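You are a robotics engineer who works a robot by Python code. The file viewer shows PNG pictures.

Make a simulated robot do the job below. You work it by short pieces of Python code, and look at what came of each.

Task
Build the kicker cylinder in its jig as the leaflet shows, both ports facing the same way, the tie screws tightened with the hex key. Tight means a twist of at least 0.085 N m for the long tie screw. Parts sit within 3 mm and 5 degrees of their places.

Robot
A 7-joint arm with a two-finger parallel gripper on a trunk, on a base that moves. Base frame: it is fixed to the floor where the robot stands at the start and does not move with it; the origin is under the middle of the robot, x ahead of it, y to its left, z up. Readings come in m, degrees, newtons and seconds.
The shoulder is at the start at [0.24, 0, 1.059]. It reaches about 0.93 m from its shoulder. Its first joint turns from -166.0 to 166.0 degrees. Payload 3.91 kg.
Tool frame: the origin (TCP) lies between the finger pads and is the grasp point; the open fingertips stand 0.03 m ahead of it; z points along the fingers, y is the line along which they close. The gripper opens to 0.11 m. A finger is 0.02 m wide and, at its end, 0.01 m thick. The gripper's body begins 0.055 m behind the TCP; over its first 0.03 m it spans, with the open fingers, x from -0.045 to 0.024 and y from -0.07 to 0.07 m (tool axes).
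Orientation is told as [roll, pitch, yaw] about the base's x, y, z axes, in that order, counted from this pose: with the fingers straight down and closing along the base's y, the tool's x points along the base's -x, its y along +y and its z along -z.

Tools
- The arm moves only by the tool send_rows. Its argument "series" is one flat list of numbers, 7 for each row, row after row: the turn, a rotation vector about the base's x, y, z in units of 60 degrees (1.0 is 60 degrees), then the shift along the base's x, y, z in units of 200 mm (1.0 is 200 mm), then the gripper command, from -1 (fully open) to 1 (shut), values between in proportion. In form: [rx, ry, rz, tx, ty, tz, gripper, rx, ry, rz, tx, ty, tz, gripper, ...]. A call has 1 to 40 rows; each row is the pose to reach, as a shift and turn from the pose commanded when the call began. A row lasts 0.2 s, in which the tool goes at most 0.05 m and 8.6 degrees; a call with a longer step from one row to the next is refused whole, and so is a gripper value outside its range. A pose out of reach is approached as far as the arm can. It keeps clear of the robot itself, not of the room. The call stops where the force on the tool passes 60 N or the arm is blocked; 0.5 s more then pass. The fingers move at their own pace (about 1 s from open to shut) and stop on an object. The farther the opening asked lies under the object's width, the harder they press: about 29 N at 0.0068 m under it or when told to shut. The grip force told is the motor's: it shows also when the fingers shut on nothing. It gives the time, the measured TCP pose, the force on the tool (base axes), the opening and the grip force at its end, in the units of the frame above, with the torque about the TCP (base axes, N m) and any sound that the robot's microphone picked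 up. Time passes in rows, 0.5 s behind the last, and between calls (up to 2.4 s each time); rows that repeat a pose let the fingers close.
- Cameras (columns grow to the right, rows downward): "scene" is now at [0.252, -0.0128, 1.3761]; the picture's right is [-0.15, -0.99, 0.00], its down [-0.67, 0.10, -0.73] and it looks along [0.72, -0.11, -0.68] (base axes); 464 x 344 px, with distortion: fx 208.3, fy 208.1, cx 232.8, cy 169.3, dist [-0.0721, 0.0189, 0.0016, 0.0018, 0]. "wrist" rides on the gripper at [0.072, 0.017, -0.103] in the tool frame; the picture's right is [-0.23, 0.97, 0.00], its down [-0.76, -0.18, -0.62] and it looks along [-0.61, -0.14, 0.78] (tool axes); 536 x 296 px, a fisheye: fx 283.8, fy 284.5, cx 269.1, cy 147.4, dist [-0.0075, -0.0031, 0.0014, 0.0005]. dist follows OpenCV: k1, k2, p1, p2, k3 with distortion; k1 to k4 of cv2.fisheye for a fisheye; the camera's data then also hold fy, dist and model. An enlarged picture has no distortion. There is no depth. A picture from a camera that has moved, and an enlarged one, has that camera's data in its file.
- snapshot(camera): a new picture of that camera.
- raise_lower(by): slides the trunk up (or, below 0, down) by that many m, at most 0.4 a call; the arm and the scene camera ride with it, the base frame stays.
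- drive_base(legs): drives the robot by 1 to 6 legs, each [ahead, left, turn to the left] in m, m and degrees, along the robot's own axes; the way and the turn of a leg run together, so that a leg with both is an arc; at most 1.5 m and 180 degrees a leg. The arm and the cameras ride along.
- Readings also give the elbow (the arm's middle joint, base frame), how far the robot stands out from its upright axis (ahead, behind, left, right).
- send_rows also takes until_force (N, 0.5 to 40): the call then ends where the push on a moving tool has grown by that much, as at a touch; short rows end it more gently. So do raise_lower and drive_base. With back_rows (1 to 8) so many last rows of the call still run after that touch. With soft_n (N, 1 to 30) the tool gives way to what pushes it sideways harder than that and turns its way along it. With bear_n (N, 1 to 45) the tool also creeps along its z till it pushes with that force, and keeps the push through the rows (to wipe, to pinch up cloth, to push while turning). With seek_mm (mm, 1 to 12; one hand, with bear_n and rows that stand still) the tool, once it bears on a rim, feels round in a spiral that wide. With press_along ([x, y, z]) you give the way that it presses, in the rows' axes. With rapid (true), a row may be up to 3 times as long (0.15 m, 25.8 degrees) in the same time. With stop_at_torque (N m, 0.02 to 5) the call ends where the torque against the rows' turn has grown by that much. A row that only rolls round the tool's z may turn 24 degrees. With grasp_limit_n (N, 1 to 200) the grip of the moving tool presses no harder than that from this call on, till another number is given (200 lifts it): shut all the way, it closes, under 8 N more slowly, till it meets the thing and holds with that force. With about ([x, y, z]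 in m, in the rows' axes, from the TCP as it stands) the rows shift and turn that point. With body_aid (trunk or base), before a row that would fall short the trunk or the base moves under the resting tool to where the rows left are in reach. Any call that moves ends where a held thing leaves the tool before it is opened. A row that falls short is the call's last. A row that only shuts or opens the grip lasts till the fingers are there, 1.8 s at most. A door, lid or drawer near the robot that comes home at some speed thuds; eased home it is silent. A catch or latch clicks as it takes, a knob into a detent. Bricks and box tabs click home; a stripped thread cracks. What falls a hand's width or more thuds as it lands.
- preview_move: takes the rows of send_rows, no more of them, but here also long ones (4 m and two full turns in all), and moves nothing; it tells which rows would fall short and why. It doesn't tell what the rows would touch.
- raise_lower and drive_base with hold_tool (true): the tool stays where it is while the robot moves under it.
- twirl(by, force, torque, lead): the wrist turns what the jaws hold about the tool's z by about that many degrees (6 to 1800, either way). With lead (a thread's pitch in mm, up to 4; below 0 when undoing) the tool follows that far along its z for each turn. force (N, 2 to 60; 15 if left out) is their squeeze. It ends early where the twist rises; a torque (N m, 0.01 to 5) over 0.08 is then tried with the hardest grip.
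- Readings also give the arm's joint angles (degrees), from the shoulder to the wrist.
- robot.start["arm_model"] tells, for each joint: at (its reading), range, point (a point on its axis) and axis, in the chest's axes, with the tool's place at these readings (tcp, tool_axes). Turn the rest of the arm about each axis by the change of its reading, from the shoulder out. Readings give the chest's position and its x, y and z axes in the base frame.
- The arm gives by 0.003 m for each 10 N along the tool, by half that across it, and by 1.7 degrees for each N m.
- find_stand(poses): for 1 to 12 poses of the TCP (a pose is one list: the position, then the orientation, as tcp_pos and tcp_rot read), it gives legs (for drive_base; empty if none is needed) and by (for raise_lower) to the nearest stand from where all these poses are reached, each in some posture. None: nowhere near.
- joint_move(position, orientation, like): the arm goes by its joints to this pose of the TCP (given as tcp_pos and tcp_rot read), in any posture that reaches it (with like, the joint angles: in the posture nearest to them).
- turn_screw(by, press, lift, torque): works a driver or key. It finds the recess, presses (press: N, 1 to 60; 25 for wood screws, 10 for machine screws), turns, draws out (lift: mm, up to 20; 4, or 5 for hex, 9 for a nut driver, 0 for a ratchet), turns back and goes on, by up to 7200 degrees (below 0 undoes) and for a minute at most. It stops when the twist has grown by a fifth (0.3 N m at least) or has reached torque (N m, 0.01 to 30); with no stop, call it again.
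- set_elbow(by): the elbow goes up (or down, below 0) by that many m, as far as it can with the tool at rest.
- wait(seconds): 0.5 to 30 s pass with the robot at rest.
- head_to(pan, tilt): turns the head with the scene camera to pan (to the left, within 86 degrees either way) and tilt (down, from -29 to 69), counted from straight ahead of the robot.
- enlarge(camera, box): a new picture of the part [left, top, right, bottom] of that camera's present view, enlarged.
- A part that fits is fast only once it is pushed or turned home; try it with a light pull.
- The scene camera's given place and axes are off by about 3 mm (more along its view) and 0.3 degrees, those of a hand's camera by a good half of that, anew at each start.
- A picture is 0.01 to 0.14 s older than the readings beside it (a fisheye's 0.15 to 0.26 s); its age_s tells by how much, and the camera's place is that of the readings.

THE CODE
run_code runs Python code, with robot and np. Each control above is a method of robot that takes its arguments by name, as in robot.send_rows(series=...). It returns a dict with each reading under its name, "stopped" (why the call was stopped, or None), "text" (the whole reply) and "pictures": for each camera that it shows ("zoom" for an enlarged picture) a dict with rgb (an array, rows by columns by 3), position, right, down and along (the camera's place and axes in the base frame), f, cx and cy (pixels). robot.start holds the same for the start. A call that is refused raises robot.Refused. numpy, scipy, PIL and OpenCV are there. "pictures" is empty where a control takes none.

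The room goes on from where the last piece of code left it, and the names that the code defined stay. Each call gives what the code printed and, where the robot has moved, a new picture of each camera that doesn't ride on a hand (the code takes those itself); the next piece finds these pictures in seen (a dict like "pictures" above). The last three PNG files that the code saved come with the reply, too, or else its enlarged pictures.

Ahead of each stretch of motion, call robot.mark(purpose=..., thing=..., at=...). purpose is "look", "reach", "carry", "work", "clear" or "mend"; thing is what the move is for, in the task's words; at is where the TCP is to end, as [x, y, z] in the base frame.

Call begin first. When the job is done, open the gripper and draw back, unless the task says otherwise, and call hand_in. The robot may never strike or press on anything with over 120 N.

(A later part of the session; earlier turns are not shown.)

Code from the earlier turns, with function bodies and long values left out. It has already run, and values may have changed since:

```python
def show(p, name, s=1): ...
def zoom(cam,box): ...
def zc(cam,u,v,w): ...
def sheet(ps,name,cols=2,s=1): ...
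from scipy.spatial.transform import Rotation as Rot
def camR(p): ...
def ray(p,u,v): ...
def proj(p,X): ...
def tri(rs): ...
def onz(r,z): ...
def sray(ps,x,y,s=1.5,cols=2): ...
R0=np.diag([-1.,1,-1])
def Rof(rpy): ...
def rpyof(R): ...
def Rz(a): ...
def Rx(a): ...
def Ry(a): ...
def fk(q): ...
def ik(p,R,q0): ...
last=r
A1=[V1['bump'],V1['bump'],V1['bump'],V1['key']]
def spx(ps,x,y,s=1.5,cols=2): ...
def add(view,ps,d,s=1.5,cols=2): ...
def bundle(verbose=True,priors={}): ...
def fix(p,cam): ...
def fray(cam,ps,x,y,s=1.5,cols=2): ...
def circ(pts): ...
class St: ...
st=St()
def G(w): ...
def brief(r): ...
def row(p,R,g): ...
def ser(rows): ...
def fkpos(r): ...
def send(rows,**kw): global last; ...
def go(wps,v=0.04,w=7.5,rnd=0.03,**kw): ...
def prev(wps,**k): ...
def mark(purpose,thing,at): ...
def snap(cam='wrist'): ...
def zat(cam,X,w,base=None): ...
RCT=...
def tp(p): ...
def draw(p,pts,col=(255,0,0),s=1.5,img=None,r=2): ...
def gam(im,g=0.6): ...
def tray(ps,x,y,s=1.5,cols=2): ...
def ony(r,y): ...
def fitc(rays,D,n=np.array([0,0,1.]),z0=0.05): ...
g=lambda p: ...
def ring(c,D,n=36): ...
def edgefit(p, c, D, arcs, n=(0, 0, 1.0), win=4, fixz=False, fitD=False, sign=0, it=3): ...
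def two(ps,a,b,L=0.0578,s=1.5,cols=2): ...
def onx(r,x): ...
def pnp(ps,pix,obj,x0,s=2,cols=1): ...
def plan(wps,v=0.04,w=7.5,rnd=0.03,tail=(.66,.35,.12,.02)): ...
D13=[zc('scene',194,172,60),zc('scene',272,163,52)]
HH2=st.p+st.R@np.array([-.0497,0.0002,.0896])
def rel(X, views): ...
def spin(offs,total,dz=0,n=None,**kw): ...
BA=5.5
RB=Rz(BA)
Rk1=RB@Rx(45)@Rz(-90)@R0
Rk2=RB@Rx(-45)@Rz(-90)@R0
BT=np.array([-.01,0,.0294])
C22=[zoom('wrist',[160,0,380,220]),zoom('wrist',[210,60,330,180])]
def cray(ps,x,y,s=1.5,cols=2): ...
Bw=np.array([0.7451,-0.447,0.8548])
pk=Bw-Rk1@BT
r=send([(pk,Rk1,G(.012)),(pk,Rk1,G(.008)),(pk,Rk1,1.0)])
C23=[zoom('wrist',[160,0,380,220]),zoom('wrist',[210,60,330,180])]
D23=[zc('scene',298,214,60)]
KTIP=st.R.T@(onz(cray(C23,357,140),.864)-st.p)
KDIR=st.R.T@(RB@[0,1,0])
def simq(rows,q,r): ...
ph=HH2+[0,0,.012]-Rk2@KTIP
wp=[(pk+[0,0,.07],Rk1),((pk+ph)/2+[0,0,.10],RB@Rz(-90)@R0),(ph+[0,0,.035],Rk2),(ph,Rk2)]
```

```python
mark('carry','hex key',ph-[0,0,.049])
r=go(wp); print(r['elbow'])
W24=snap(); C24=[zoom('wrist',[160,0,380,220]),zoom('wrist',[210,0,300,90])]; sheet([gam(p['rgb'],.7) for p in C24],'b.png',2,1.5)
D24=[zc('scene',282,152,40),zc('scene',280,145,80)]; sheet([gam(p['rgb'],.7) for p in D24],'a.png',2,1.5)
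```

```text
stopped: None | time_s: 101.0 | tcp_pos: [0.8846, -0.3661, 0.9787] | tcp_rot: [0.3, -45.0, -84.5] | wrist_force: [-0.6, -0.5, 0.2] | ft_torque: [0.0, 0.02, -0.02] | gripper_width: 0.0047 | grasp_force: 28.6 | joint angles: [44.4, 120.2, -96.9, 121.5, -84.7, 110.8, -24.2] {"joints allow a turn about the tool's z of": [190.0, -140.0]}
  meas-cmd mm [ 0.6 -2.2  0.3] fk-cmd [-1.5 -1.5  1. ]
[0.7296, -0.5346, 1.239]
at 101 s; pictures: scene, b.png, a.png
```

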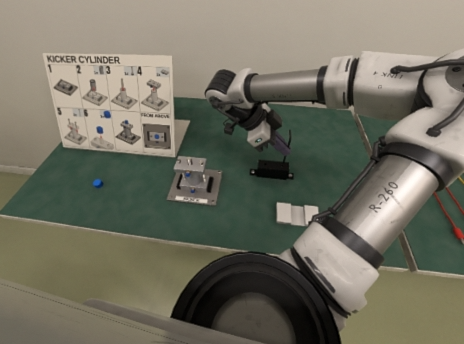

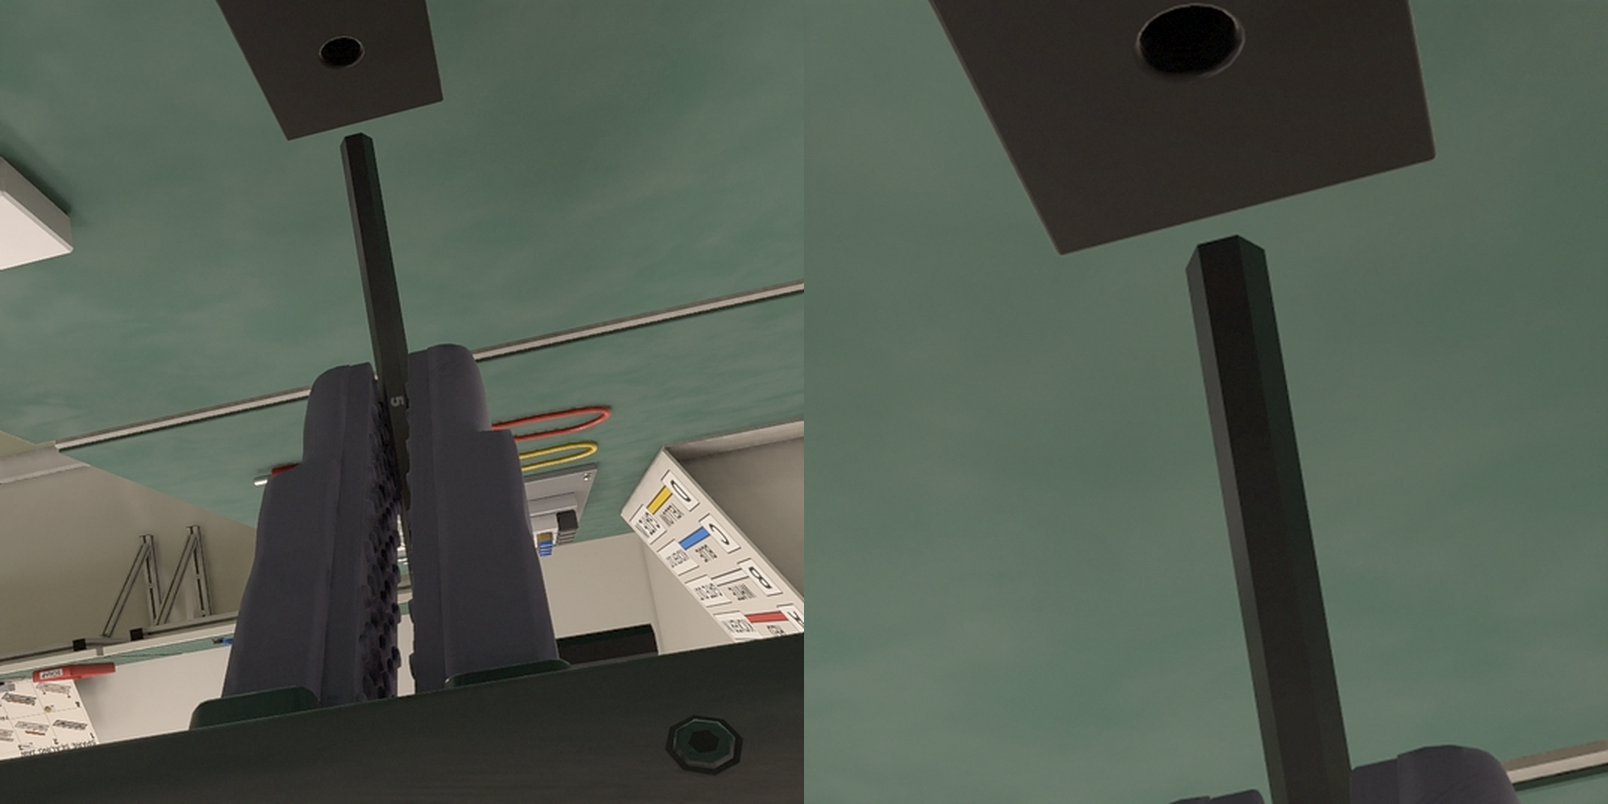

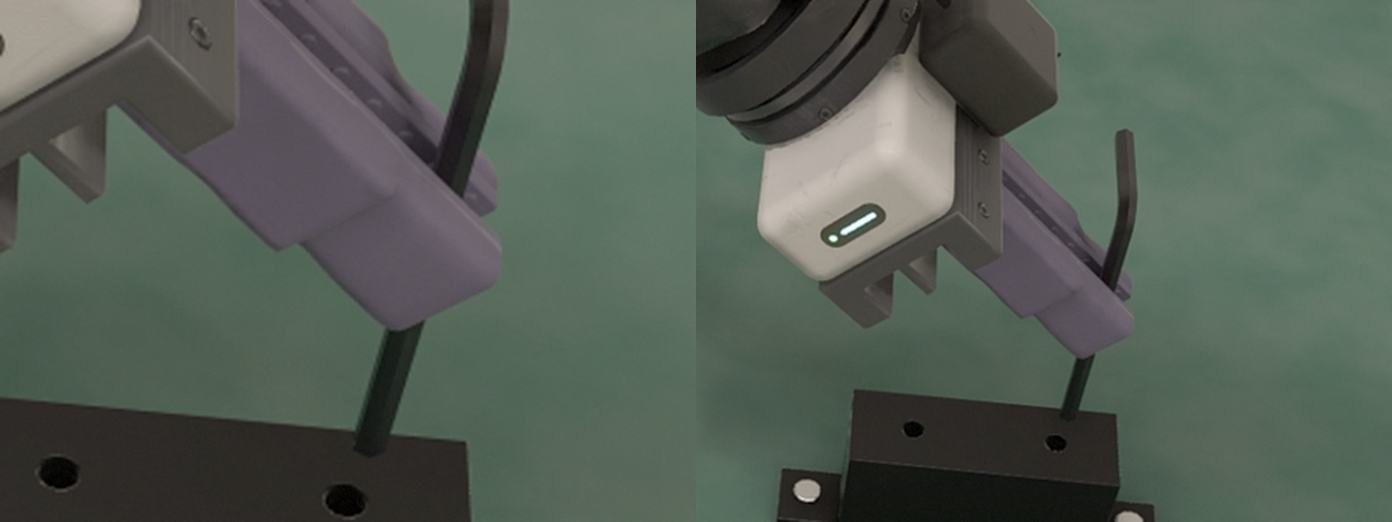

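```python
d,e=rel(HH2,[(fray('w',C24,1190,40),fray('w',C24,1225,259)),(fray('s',D24,345.5,500),fray('s',D24,371,443))]); print(d,e)
def onplane(r,P0,n):
    o,dd=r; return o+dd*((P0-o)@n)/(dd@n)
nx=RB[:,0]
a,b,c_=[onplane(fray('s',D24,*q),HH2+d,nx) for q in[(371,443),(403,335),(479,75)]]; print(RB.T@(b-a),RB.T@(c_-a))
ny=RB[:,1]
a,b=[onplane(fray('w',C24,*q),HH2+d,ny) for q in[(1225,259),(1307,770)]]; print(RB.T@(b-a))
print('corner A over tip',(st.R@(np.array([.01,0,.0294])-KTIP)))
```

```text
[-0.0004 -0.0013  0.0159] [0.2, 0.2]
[-0.      0.      0.0266] [-0.      0.0003  0.0836]
[-0.0005 -0.      0.0391]
corner A over tip [-0.0006  0.0049  0.0401]
at 101 s; pictures: none, as the robot has not moved
```

```python
pt=st.p+[.0004,.0013,0]
mark('carry','hex key',pt-[0,0,.054])
rows=[(pt-[0,0,d],Rk2,1.0) for d in [.004,.009,.012,.014,.016,.018,.021,.025,.030,.035,.040,.045,.049,.052,.054]]
r=send(rows,until_force=4)
C25=[zoom('wrist',[160,0,380,220])]
D25=[zc('scene',282,156,40)]; sheet([gam(p['rgb'],.7) for p in C25+D25],'a.png',2,1.5)
```

```text
stopped: None | time_s: 104.3 | tcp_pos: [0.8838, -0.3635, 0.924] | tcp_rot: [0.3, -45.0, -84.6] | wrist_force: [-0.1, 0.1, -0.5] | ft_torque: [0.01, -0.03, 0.01] | gripper_width: 0.0047 | grasp_force: 29.0 | joint angles: [41.4, 115.7, -103.6, 122.3, -89.3, 108.1, -19.9] {"joints allow a turn about the tool's z of": [190.0, -150.0]}
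  meas-cmd mm [-0.6 -0.9 -0.4] fk-cmd [-1.8 -1.6  0.2]
at 104 s; pictures: scene, a.png
```

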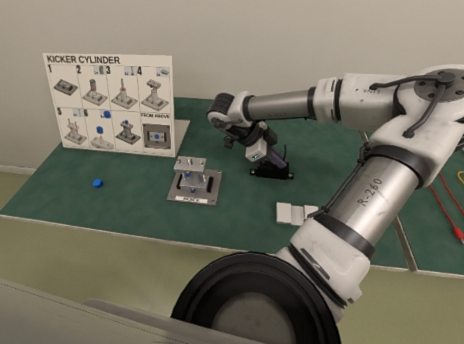

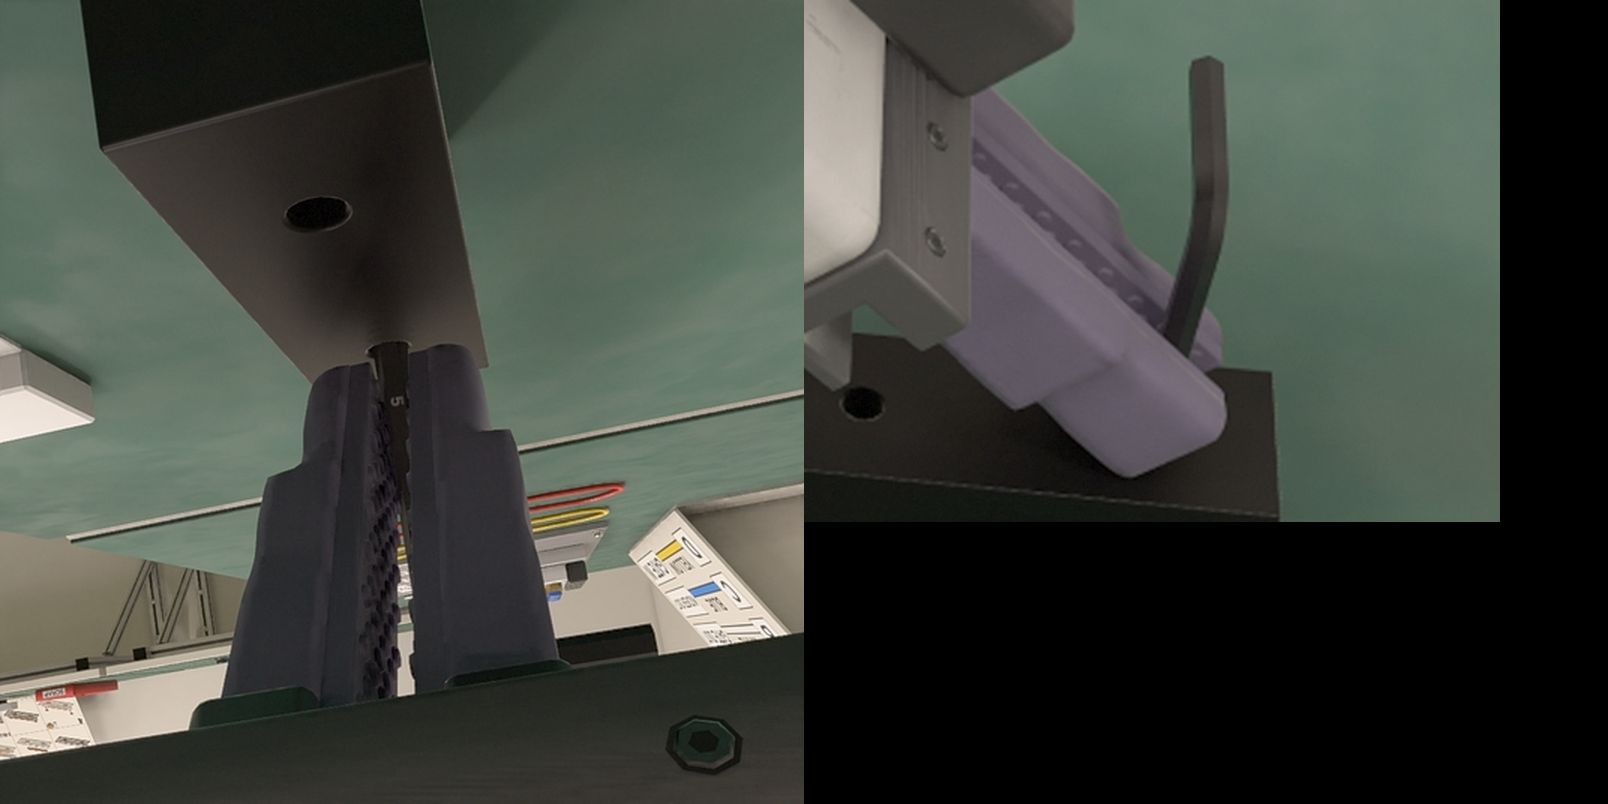

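```python
PH=st.p.copy(); p0=st.p.copy()
mark('clear','hex key',p0+RB@[0,.032,.014])
send([(p0,Rk2,G(.012)),(p0,Rk2,G(.02))])
RK=Rof([0,0,BA])
wp=[(p0+RB@[0,.032,.014],Rk2),(p0+RB@[0,.03,.07],Rz(25)@RB@Rx(-30)@Rz(-90)@R0,G(.026)),([HH2[0],HH2[1],1.01],Rz(-10)@RK),([HH2[0],HH2[1],0.994],RK)]
prev(wp,rnd=.015)
mark('reach','hex key',[HH2[0],HH2[1],0.94])
r=go(wp,rnd=.015)
W26=snap(); C26=[zoom('wrist',[200,30,350,180])]
D26=[zc('scene',282,156,40)]; sheet([gam(p['rgb'],.7) for p in C26],'a.png',1,2); sheet([gam(p['rgb'],.7) for p in D26],'b.png',1,2)
```

```text
stopped: None | time_s: 105.5 | tcp_pos: [0.8837, -0.3634, 0.9241] | tcp_rot: [0.3, -44.9, -84.6] | wrist_force: [0.3, 0.1, -0.2] | ft_torque: [0.0, 0.02, -0.03] | gripper_width: 0.0196 | grasp_force: 0.1 | joint angles: [41.4, 115.7, -103.5, 122.3, -89.3, 108.1, -19.9] {'mean force': [0.14, -0.02, 0.08], "joints allow a turn about the tool's z of": [190.0, -150.0]}
  meas-cmd mm [-0.7 -0.8 -0.3] fk-cmd [-1.7 -1.1  0.7]
19 every row is in reach
stopped: None | time_s: 109.4 | tcp_pos: [0.887, -0.3834, 0.9947] | tcp_rot: [0.0, 0.0, 5.4] | wrist_force: [0.1, -0.2, -0.1] | ft_torque: [0.03, 0.0, 0.02] | gripper_width: 0.0256 | grasp_force: 0.1 | joint angles: [67.0, 101.3, -74.4, 117.8, -72.6, 98.1, -131.2] {"joints allow a turn about the tool's z of": [140.0, -40.0]}
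  meas-cmd mm [ 1.  -0.9  0.7] fk-cmd [-1.4 -1.2  2. ]
at 109 s; pictures: scene, a.png, b.png
```

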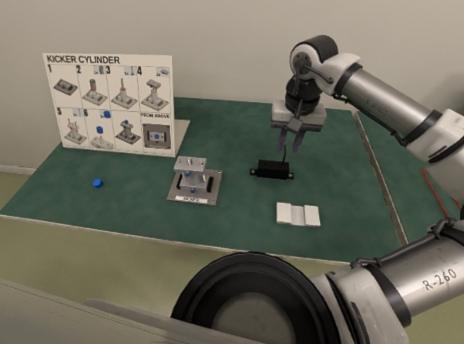

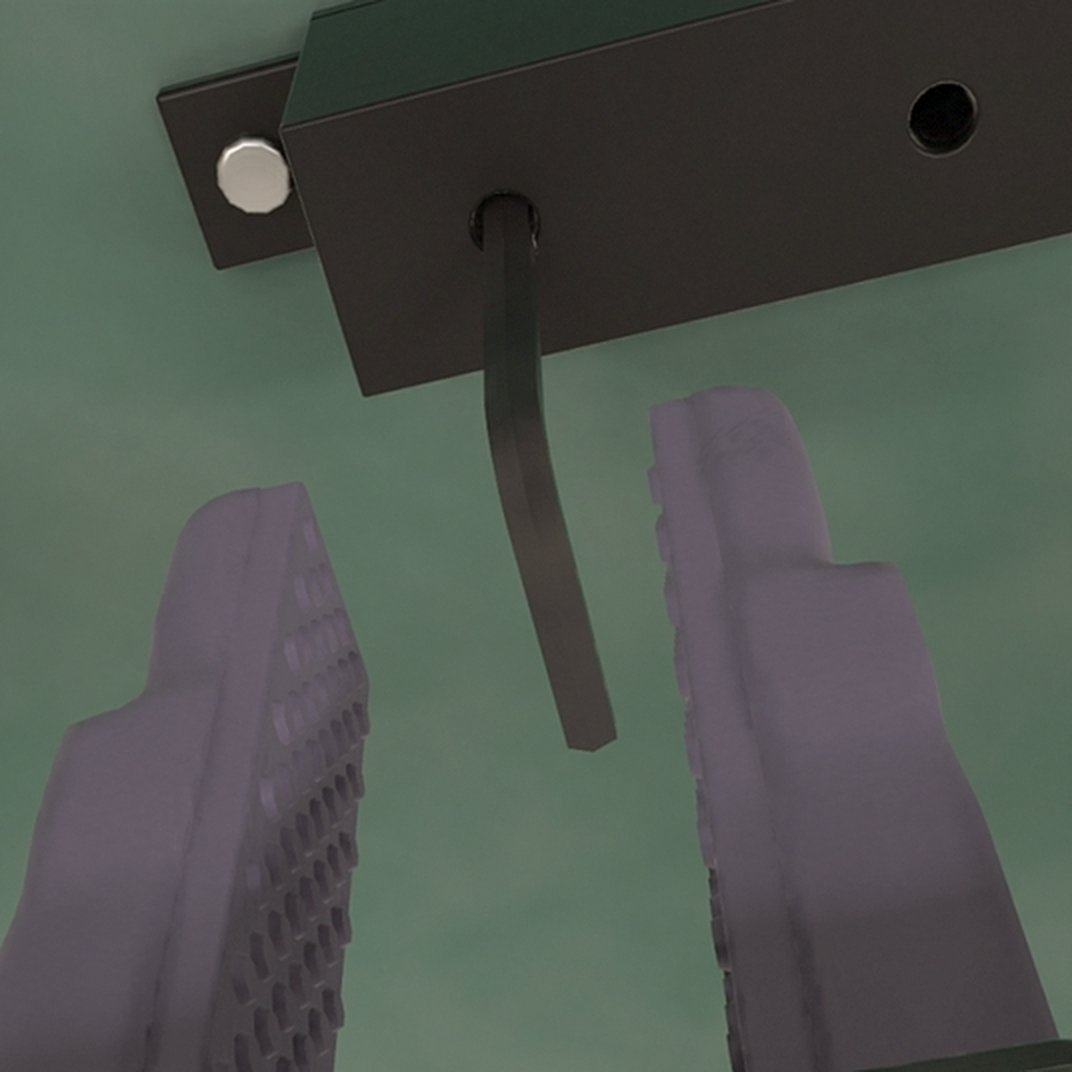

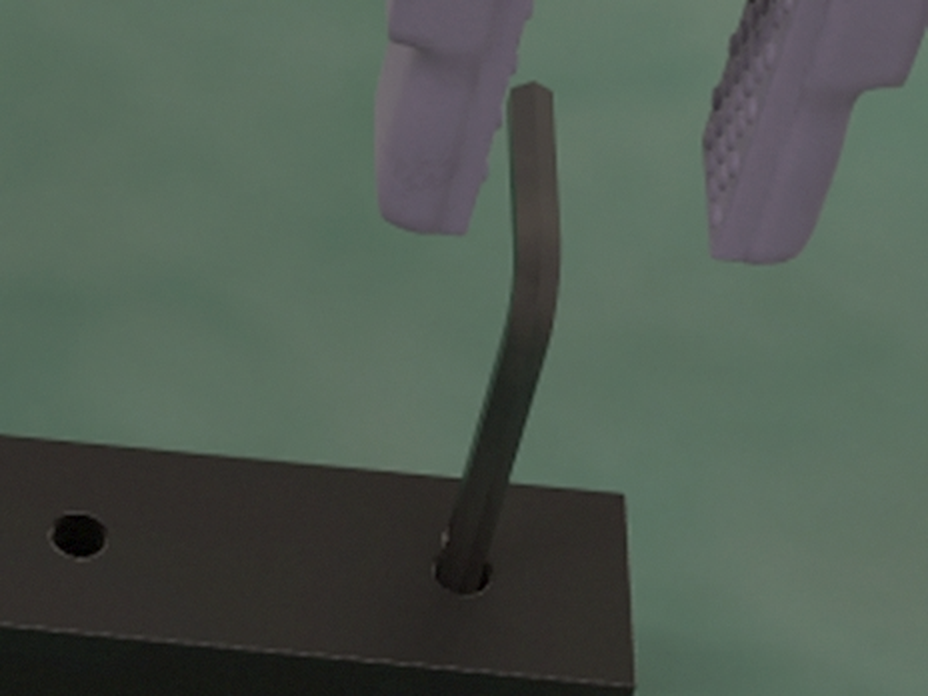

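```python
m,a=two(C26,(505,224),(944,118),L=.048,s=2,cols=1); hz=m[2]; hole=onz(tray(C26,505,224,s=2,cols=1),hz); print(m,a,hole)
Hc=st.p+st.R@hole; print(Hc)
d,e=rel(Hc,[(cray(C26,505,224,s=2,cols=1),cray(C26,592,741,s=2,cols=1)),(fray('s',D26,462,572,s=2,cols=1),fray('s',D26,531,97,s=2,cols=1))]); print('short end',st.R.T@d+hole,e)
ze=(st.R.T@d+hole)[2]
print([onz(tray(C26,*q,s=2,cols=1),z) for q,z in[((507,224),hz),((513,380),hz-.038),((538,540),ze),((592,735),ze)]])
ksh=onz(fray('s',A1,1255,712),.864)-onz(fray('s',A1,798,811),.864); print('key dims',RB.T@ksh)
```

```text
[0.0002 0.0249 0.0996] 0.5531169156721117 [-0.      0.0009  0.0996]
[ 0.8859 -0.3816  0.8944]
short end [-0.0359  0.0011  0.0506] [0.34, 0.34]
[array([-0.0001,  0.0011,  0.0996]), array([-0.0011,  0.0012,  0.0616]), array([-0.0123,  0.0009,  0.0506]), array([-0.0353,  0.0015,  0.0506])]
key dims [ 0.0334 -0.0924  0.    ]
at 109 s; pictures: none, as the robot has not moved
```

```python
Hc=st.p+st.R@np.array([.0003,.0011,.0985]); HK=Hc.copy()
Rg=RK@Ry(1.4); pg=Hc-Rg@np.array([0,0,.040]); print(pg)
mark('reach','hex key',pg)
rows=plan([(pg+[0,0,.03],Rg,G(.022)),(pg,Rg,G(0.016))],v=0.02,tail=(.6,.25))+[(pg,Rg,G(.012)),(pg,Rg,G(.008)),(pg,Rg,1.0)]
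r=send(rows); PGK=pg.copy()
C27=[zoom('wrist',[170,40,380,250])]
D27=[zc('scene',282,156,40)]; sheet([gam(p['rgb'],.7) for p in C27+D27],'a.png',2,1.5)
```

```text
[ 0.8866 -0.3813  0.9355]
stopped: None | time_s: 111.6 | tcp_pos: [0.8858, -0.3834, 0.9371] | tcp_rot: [-0.1, 1.6, 5.4] | wrist_force: [-0.9, 0.0, -0.4] | ft_torque: [0.01, -0.01, 0.01] | gripper_width: 0.0049 | grasp_force: 28.5 | joint angles: [66.5, 97.4, -81.2, 119.7, -78.2, 94.9, -130.8] {'mean force': [-0.19, 0.15, -0.05], "joints allow a turn about the tool's z of": [310.0, -40.0]}
  meas-cmd mm [-0.8 -2.1  1.6] fk-cmd [-1.  -1.4  2. ]
at 112 s; pictures: scene, a.png
```

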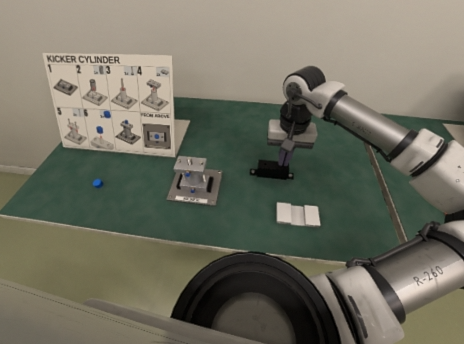

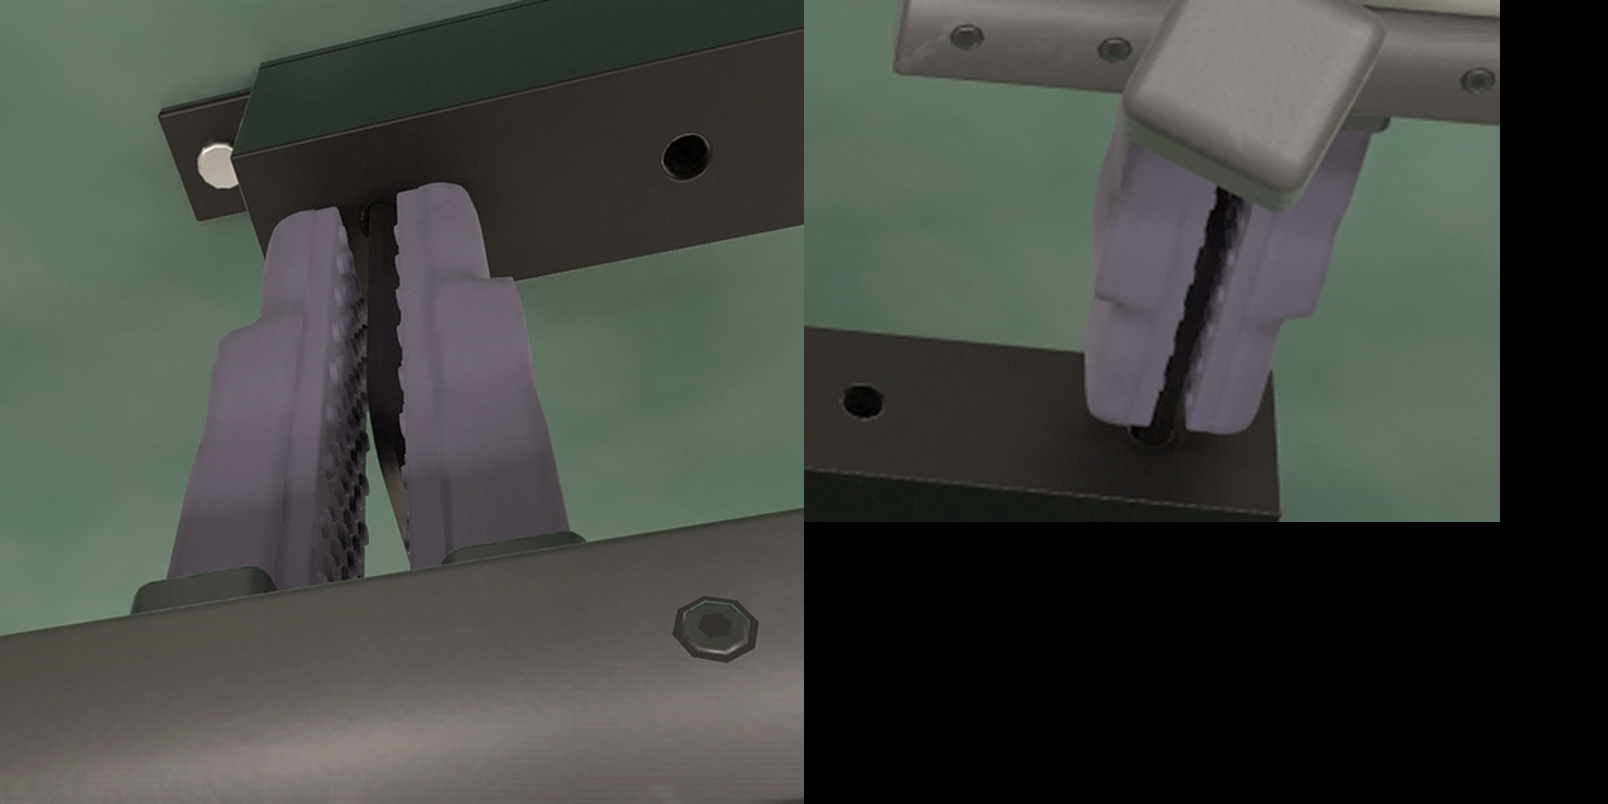

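```python
SLh=np.array([.7899,-.1161,.9655]); SRh=np.array([.7954,-.1737,.9655])
wp=[(pg-Rg[:,2]*.09,Rg),([SLh[0]+.025,SLh[1]-.085,1.085],RK),([SLh[0],SLh[1],1.085],RK),([SLh[0],SLh[1],1.058],RK)]
prev(wp)
mark('carry','hex key',[SLh[0],SLh[1],1.056])
r=go(wp,v=.035)
C28=[zoom('wrist',[235,40,305,110]),zoom('wrist',[185,10,355,180])]; sheet([gam(p['rgb'],.75) for p in C28],'b.png',2,1.5)
D28=[zc('scene',180,155,30),zc('scene',190,165,60)]; sheet([gam(p['rgb'],.75) for p in D28],'a.png',2,1.5)
```

```text
15 every row is in reach
stopped: None | time_s: 115.3 | tcp_pos: [0.7904, -0.1181, 1.0583] | tcp_rot: [0.1, -0.1, 5.5] | wrist_force: [-0.2, -0.4, -0.8] | ft_torque: [0.0, -0.01, 0.02] | gripper_width: 0.0048 | grasp_force: 29.2 | joint angles: [30.0, 112.5, -69.8, 117.4, -60.8, 96.0, -92.0] {"joints allow a turn about the tool's z of": [270.0, -80.0]}
  meas-cmd mm [ 0.5 -2.   0.3] fk-cmd [ 0.5 -3.  -0.1]
at 115 s; pictures: scene, b.png, a.png
```

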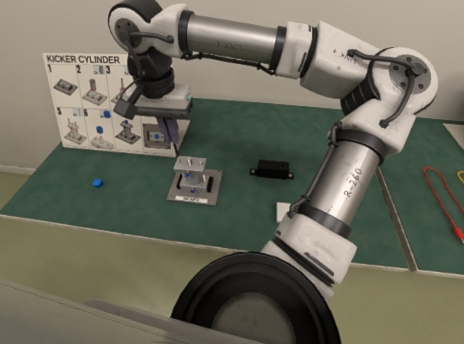

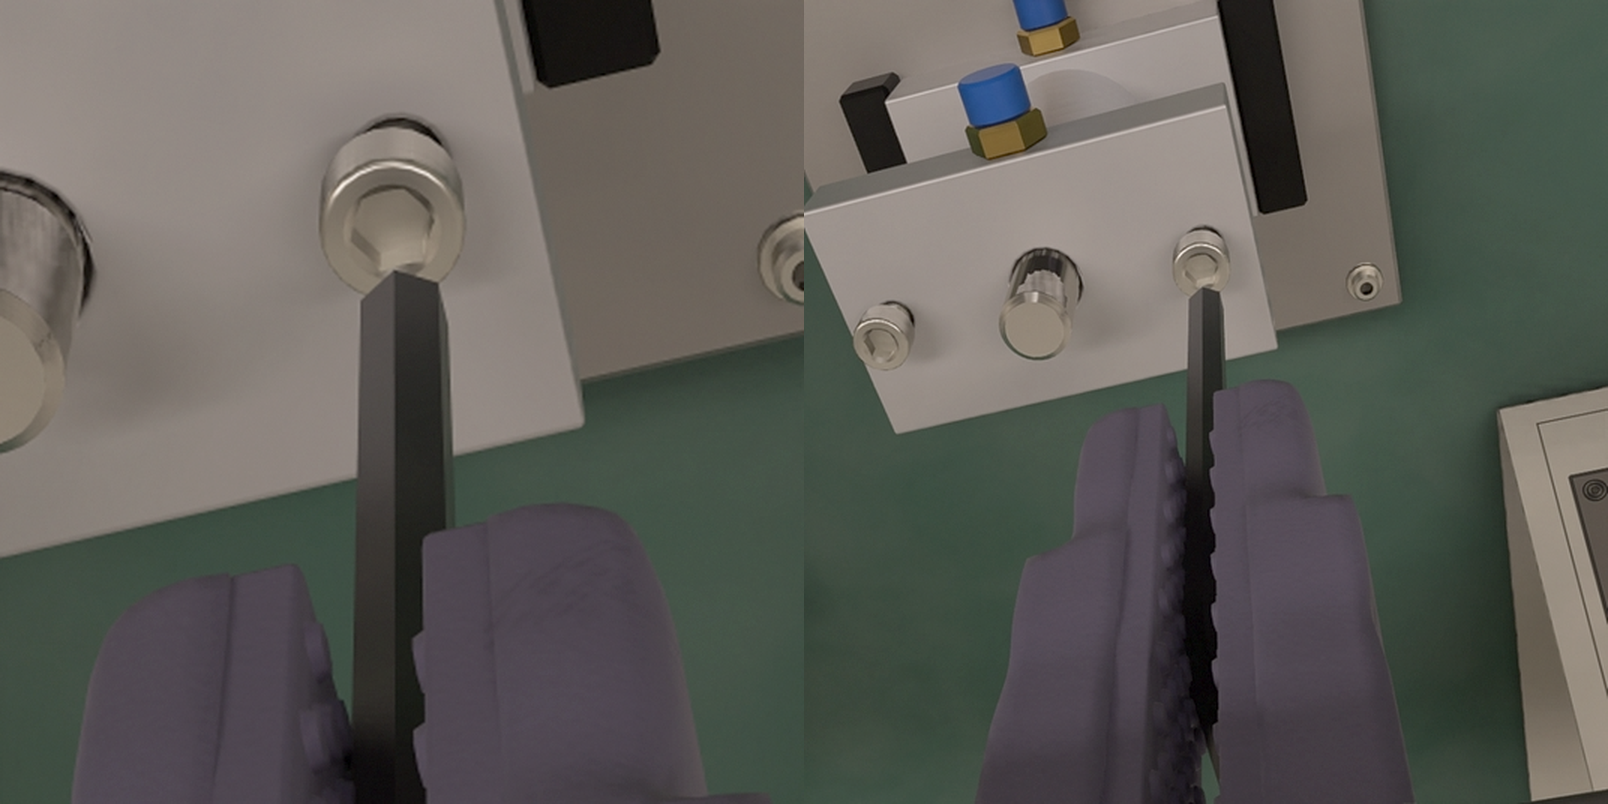

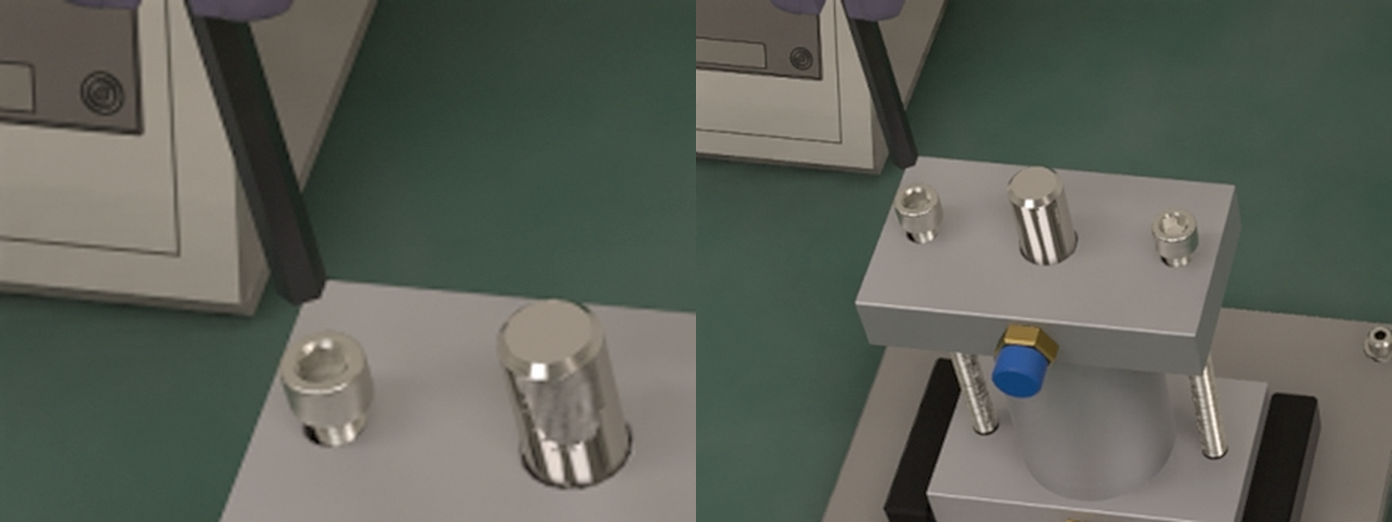

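```python
d,e=rel(SLh,[(cray(C28,392,231),cray(C28,404.5,310)),(fray('s',D28,323.5,360),fray('s',D28,300.5,285))]); print(d,e)
m,a=two(C28,(884,343),(1201,269)); print('heads',m,a); hd=onz(tray(C28,392,231),m[2]); print(hd,'tip',hd+st.R.T@d)
print('cap back edge',two(C28,(895,433),(1277,348),L=.0755))
print('tip',onz(tray(C28,404.5,310),.0825),'edge',onz(tray(C28,396,270),.0825),ony(tray(C28,395,800),0.0003))
print('cap',[onz(fray('s',D28,*q),.9548) for q in[(856,303),(1197,334),(1235,185)]],[onz(fray('s',D13,*q),.9548) for q in[(113,221),(455,255),(494,106)]])
print('base',[onz(fray('s',D28,*q),.8798) for q in[(928,492),(1266,382)]],[onz(fray('s',D13,*q),.8798) for q in[(185,411),(525,301)]])
```

```text
[0.0008 0.0006 0.0117] [0.09, 0.09]
heads [-0.0008 -0.0297  0.0967] 0.18412137424977904
[-0.0011 -0.0008  0.0967] tip [-0.002  -0.0003  0.085 ]
cap back edge (array([-0.0214, -0.0289,  0.1045]), np.float64(0.24016001568892484))
tip [-0.0011 -0.      0.0825] edge [0.0016 0.0001 0.0825] [0.0033 0.0003 0.015 ]
cap [array([ 0.7666, -0.1086,  0.9548]), array([ 0.7746, -0.1838,  0.9548]), array([ 0.8174, -0.1792,  0.9548])] [array([ 0.7671, -0.1083,  0.9548]), array([ 0.7744, -0.1839,  0.9548]), array([ 0.8171, -0.1796,  0.9548])]
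base [array([ 0.7675, -0.1089,  0.8798]), array([ 0.8173, -0.1796,  0.8798])] [array([ 0.7678, -0.1087,  0.8798]), array([ 0.8177, -0.1797,  0.8798])]
at 115 s; pictures: none, as the robot has not moved
```

```python
pt=st.p+[-.0005,-.0006,-.006]
mark('work','left tie screw with the hex key',pt-[0,0,.013])
send([(st.p+[-.0003,-.0004,-.004],RK,1.0),(pt,RK,1.0)])
r=robot.turn_screw(by=2400,press=10,lift=5,torque=0.17); last=r; print(r['text'])
def look(u=190):
    C=[zoom('wrist',[235,40,305,110]),zoom('wrist',[185,10,355,180])]; sheet([gam(p['rgb'],.75) for p in C],'b.png',2,1.5)
    D=[zc('scene',u,158,30),zc('scene',190,165,60)]; sheet([gam(p['rgb'],.75) for p in D],'a.png',2,1.5); return C,D
C29,D29=look(180)
```

```text
stopped: None | time_s: 116.0 | tcp_pos: [0.7899, -0.1165, 1.0528] | tcp_rot: [0.1, -0.1, 5.5] | wrist_force: [-0.2, 0.5, 0.4] | ft_torque: [0.04, -0.04, -0.02] | gripper_width: 0.0048 | grasp_force: 29.2 | joint angles: [29.9, 112.3, -70.3, 117.8, -61.3, 95.6, -91.8] {"joints allow a turn about the tool's z of": [270.0, -90.0]}
  meas-cmd mm [0.5 0.2 0.8] fk-cmd [ 0.9 -1.8  1.3]
time_s: 183.9
tcp_pos: [0.7903, -0.1168, 1.0506]
tcp_rot: [-0.1, 0.5, 128.6]
wrist_force: [-0.1, -0.4, 0.3]
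ft_torque: [0.0, -0.04, -0.02]
gripper_width: 0.0048
grasp_force: 29.5
joint angles: [33.9, 124.6, -76.6, 118.2, -54.0, 84.6, 138.5]
elbow: [0.7423, -0.4748, 1.2721]
trunk travel left (down, up): [-0.573, 0.109]
robot x, y, heading: [0.2427, -0.3417, 0.6]
stands out: [0.611, 0.34, 0.34, 0.34]
chest position: [0.3798, -0.3442, 1.0583]
chest axes: [[1.0, 0.0083, 0.0], [-0.0083, 1.0, 0.0], [0.0, 0.0, 1.0]]
head pan, tilt: [12.0, 52.0]
turned: 272.0
at 184 s; pictures: scene, b.png, a.png
```

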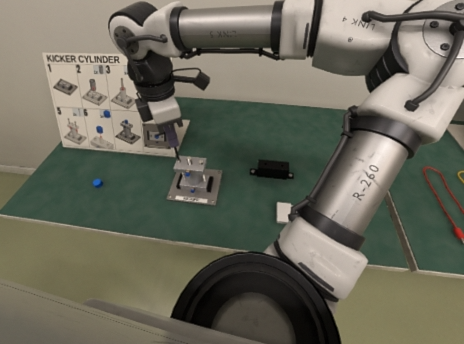

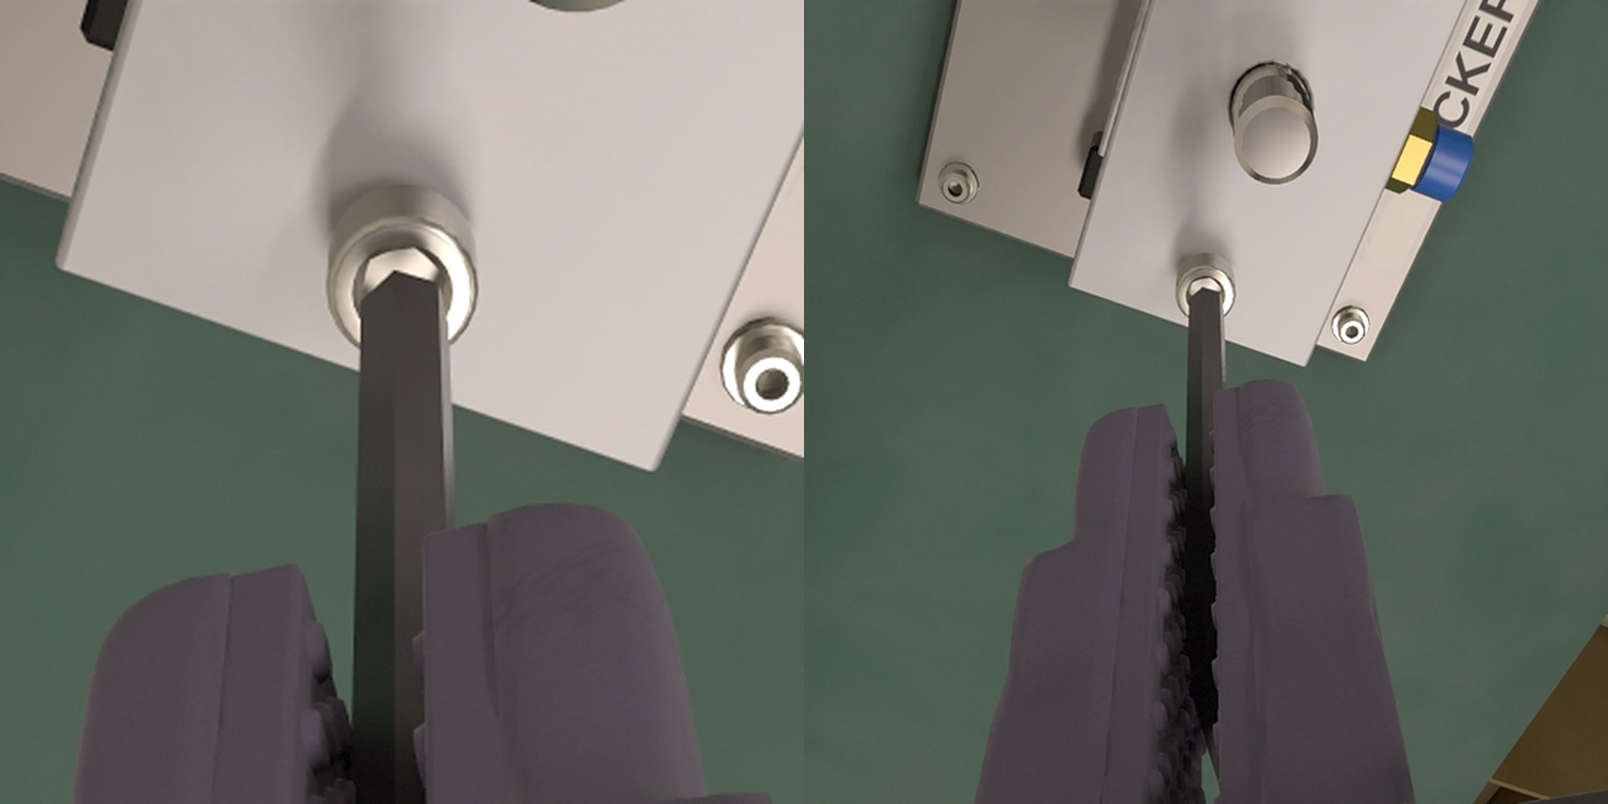

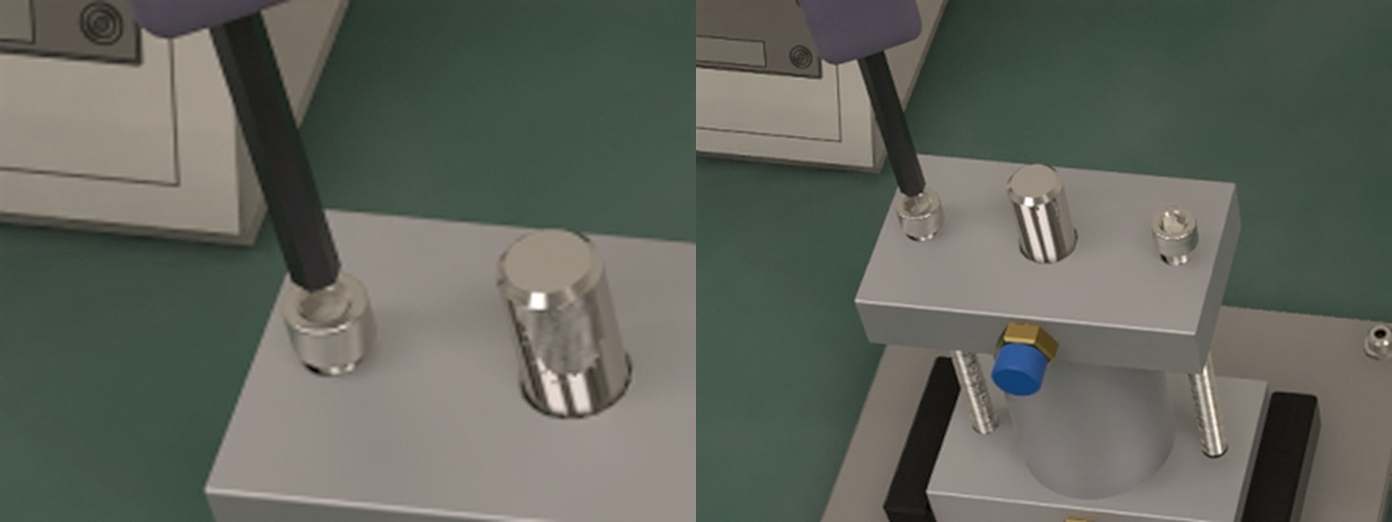

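```python
st.p=np.array(last['tcp_pos']); st.R=Rof(last['tcp_rot'])
nv=np.array([np.cos(np.radians(38.6)),np.sin(np.radians(38.6)),0])
a,b=[onplane(fray('s',D29,*q),SLh,nv) for q in[(315,271),(237.5,23.5)]]; kd=(a-b)/np.linalg.norm(a-b); print('key dir world',kd,'tool',st.R.T@kd)
print('cam-implied rot',rpyof(camR(C29[0])@RCT.T))
d,e=rel(SLh,[(cray(C29,403,291),cray(C29,404.5,310)),(fray('s',D29,326.5,301),fray('s',D29,315,271))]); print(d,e)
print('cap edge',two(C29,(1068,287),(1306,366),L=.0435))
Z=[zoom('wrist',[250,45,290,85]),zc('scene',180,160,14)]; sheet([gam(p['rgb'],.9) for p in Z],'a.png',2,1.5)
```

```text
key dir world [ 0.0002 -0.0003 -1.    ] tool [-0.0084  0.0017  1.    ]
cam-implied rot [ -0.2092   0.5794 128.616 ]
[ 0.0001 -0.0002  0.0049] [0.49, 0.49]
cap edge (array([-0.0091, -0.0048,  0.0934]), np.float64(-32.39769468838769))
at 184 s; pictures: a.png
```

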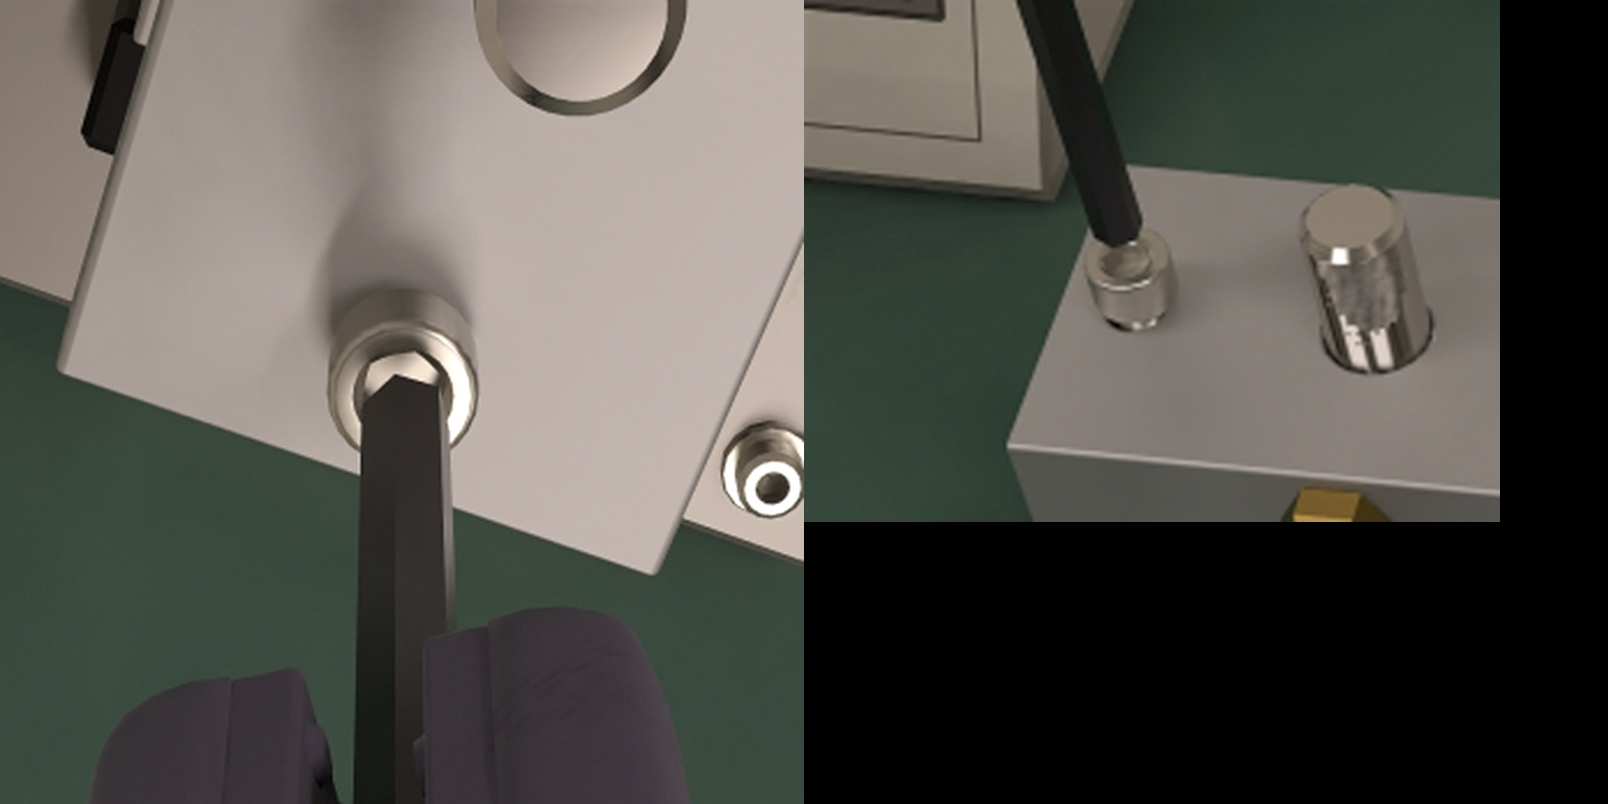

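```python
KT=np.array([-.0010,0.0,.082])
def turnrows(p,R,total,step=23,dz=0,shift=np.zeros(3),ease=(.6,),tail=(.6,.2)):
    n=1
    while True:
        sp=np.array([min(ease[k] if k<len(ease) else 1,tail[::-1][n-1-k] if n-1-k<len(tail) else 1) for k in range(n)])
        if sp.sum()*step>=abs(total): break
        n+=1
    c=p+R@KT; rows=[]
    for s in np.cumsum(sp)/sp.sum():
        Rk=Rz(total*s)@R; rows.append((c-Rk@KT+(np.array([0,0,dz])+shift)*s,Rk,1.0))
    return rows
mark('work','left tie screw with the hex key',st.p-[0,0,.009])
r=send(turnrows(st.p,st.R,276,dz=-.001,tail=(.6,.2,.02)))
def look2(u):
    Z=[zoom('wrist',[235,31,305,101]),zc('scene',u,160,30)]; sheet([gam(p['rgb'],.8) for p in Z],'a.png',2,1.5); return Z
Z30=look2(180)
```

```text
stopped: None | time_s: 187.1 | tcp_pos: [0.7903, -0.116, 1.0491] | tcp_rot: [0.2, 0.4, 44.5] | wrist_force: [0.0, -0.1, 0.2] | ft_torque: [-0.01, 0.01, 0.02] | gripper_width: 0.0048 | grasp_force: 28.8 | joint angles: [27.1, 105.3, -67.5, 117.8, -65.0, 101.8, -127.6] {"joints allow a turn about the tool's z of": [310.0, -50.0]}
  meas-cmd mm [ 0.4  0.6 -0.5] fk-cmd [ 0.4 -0.9 -1.6]
at 187 s; pictures: scene, a.png
```

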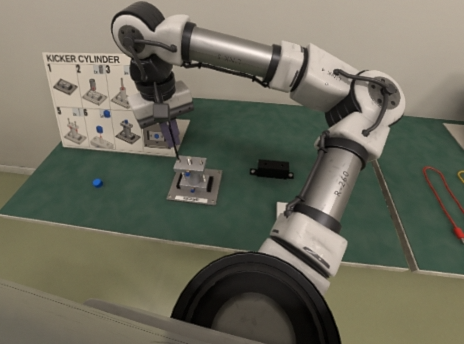

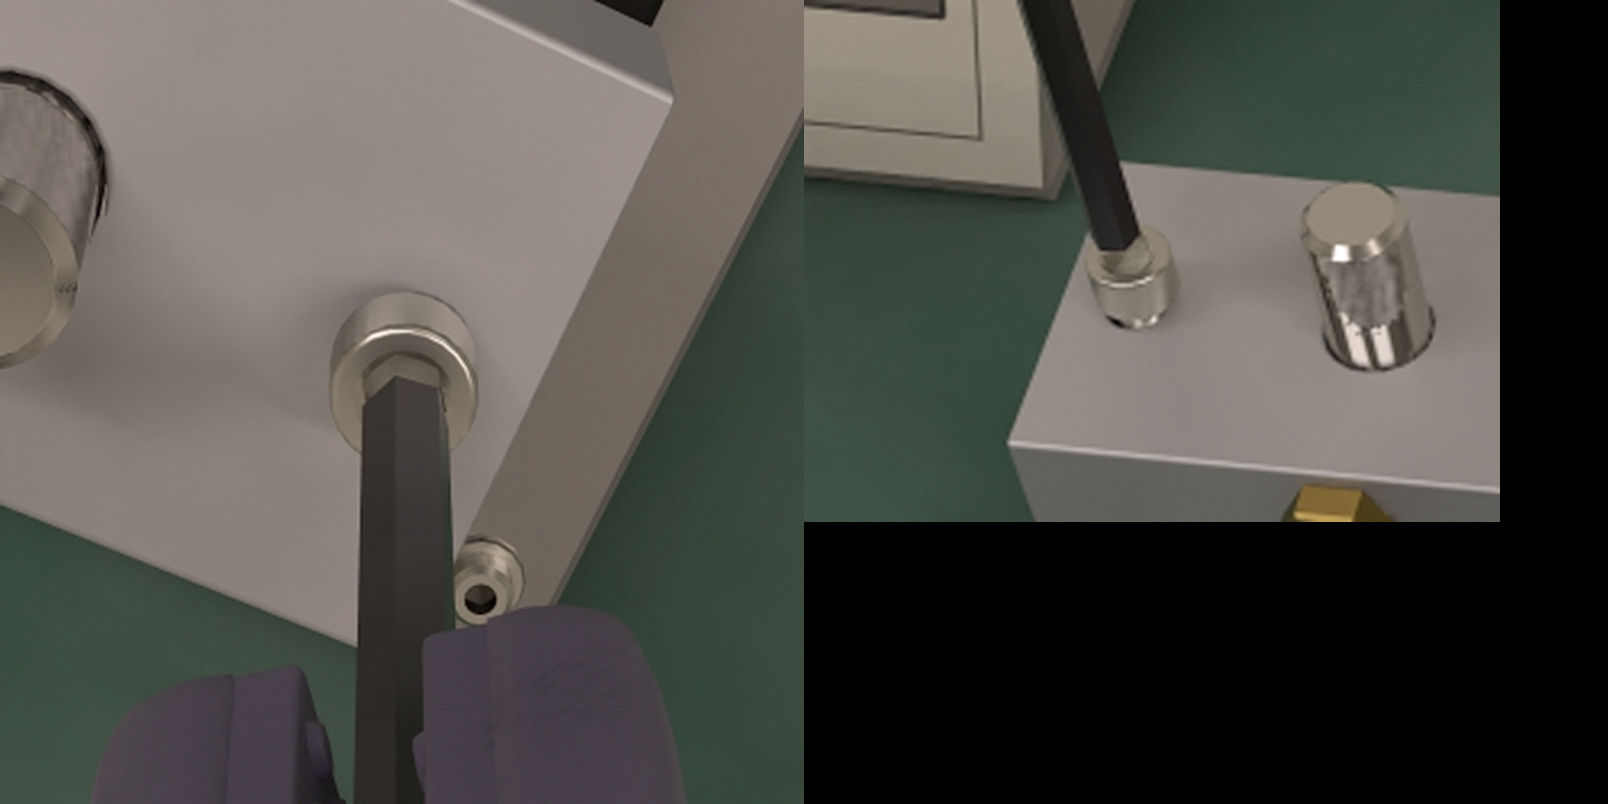

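```python
p0=st.p.copy(); Rn=st.R.copy()
r=send([(p0-[0,0,d],Rn,1.0) for d in(.002,.0035,.005,.0065,.008,.009,.010)],until_force=5)
Z31=look2(180)
```

```text
stopped: stopped in row 7: the force on the tool changed by as much as was asked; the commanded pose now lies on the row's line, as far along as the tool got | time_s: 189.3 | tcp_pos: [0.7912, -0.1183, 1.0417] | tcp_rot: [0.0, 0.1, 44.3] | wrist_force: [0.6, 0.1, 0.6] | ft_torque: [0.01, 0.01, -0.02] | gripper_width: 0.0048 | grasp_force: 28.5 | joint angles: [27.3, 104.8, -68.1, 118.7, -66.0, 101.2, -127.2] {"joints allow a turn about the tool's z of": [310.0, -50.0], 'stopped in row 7': "the force on the tool changed by as much as was asked; the commanded pose now lies on the row's line, as far along as the tool got"}
  (command re-read from the measured pose)
at 189 s; pictures: scene, a.png
```

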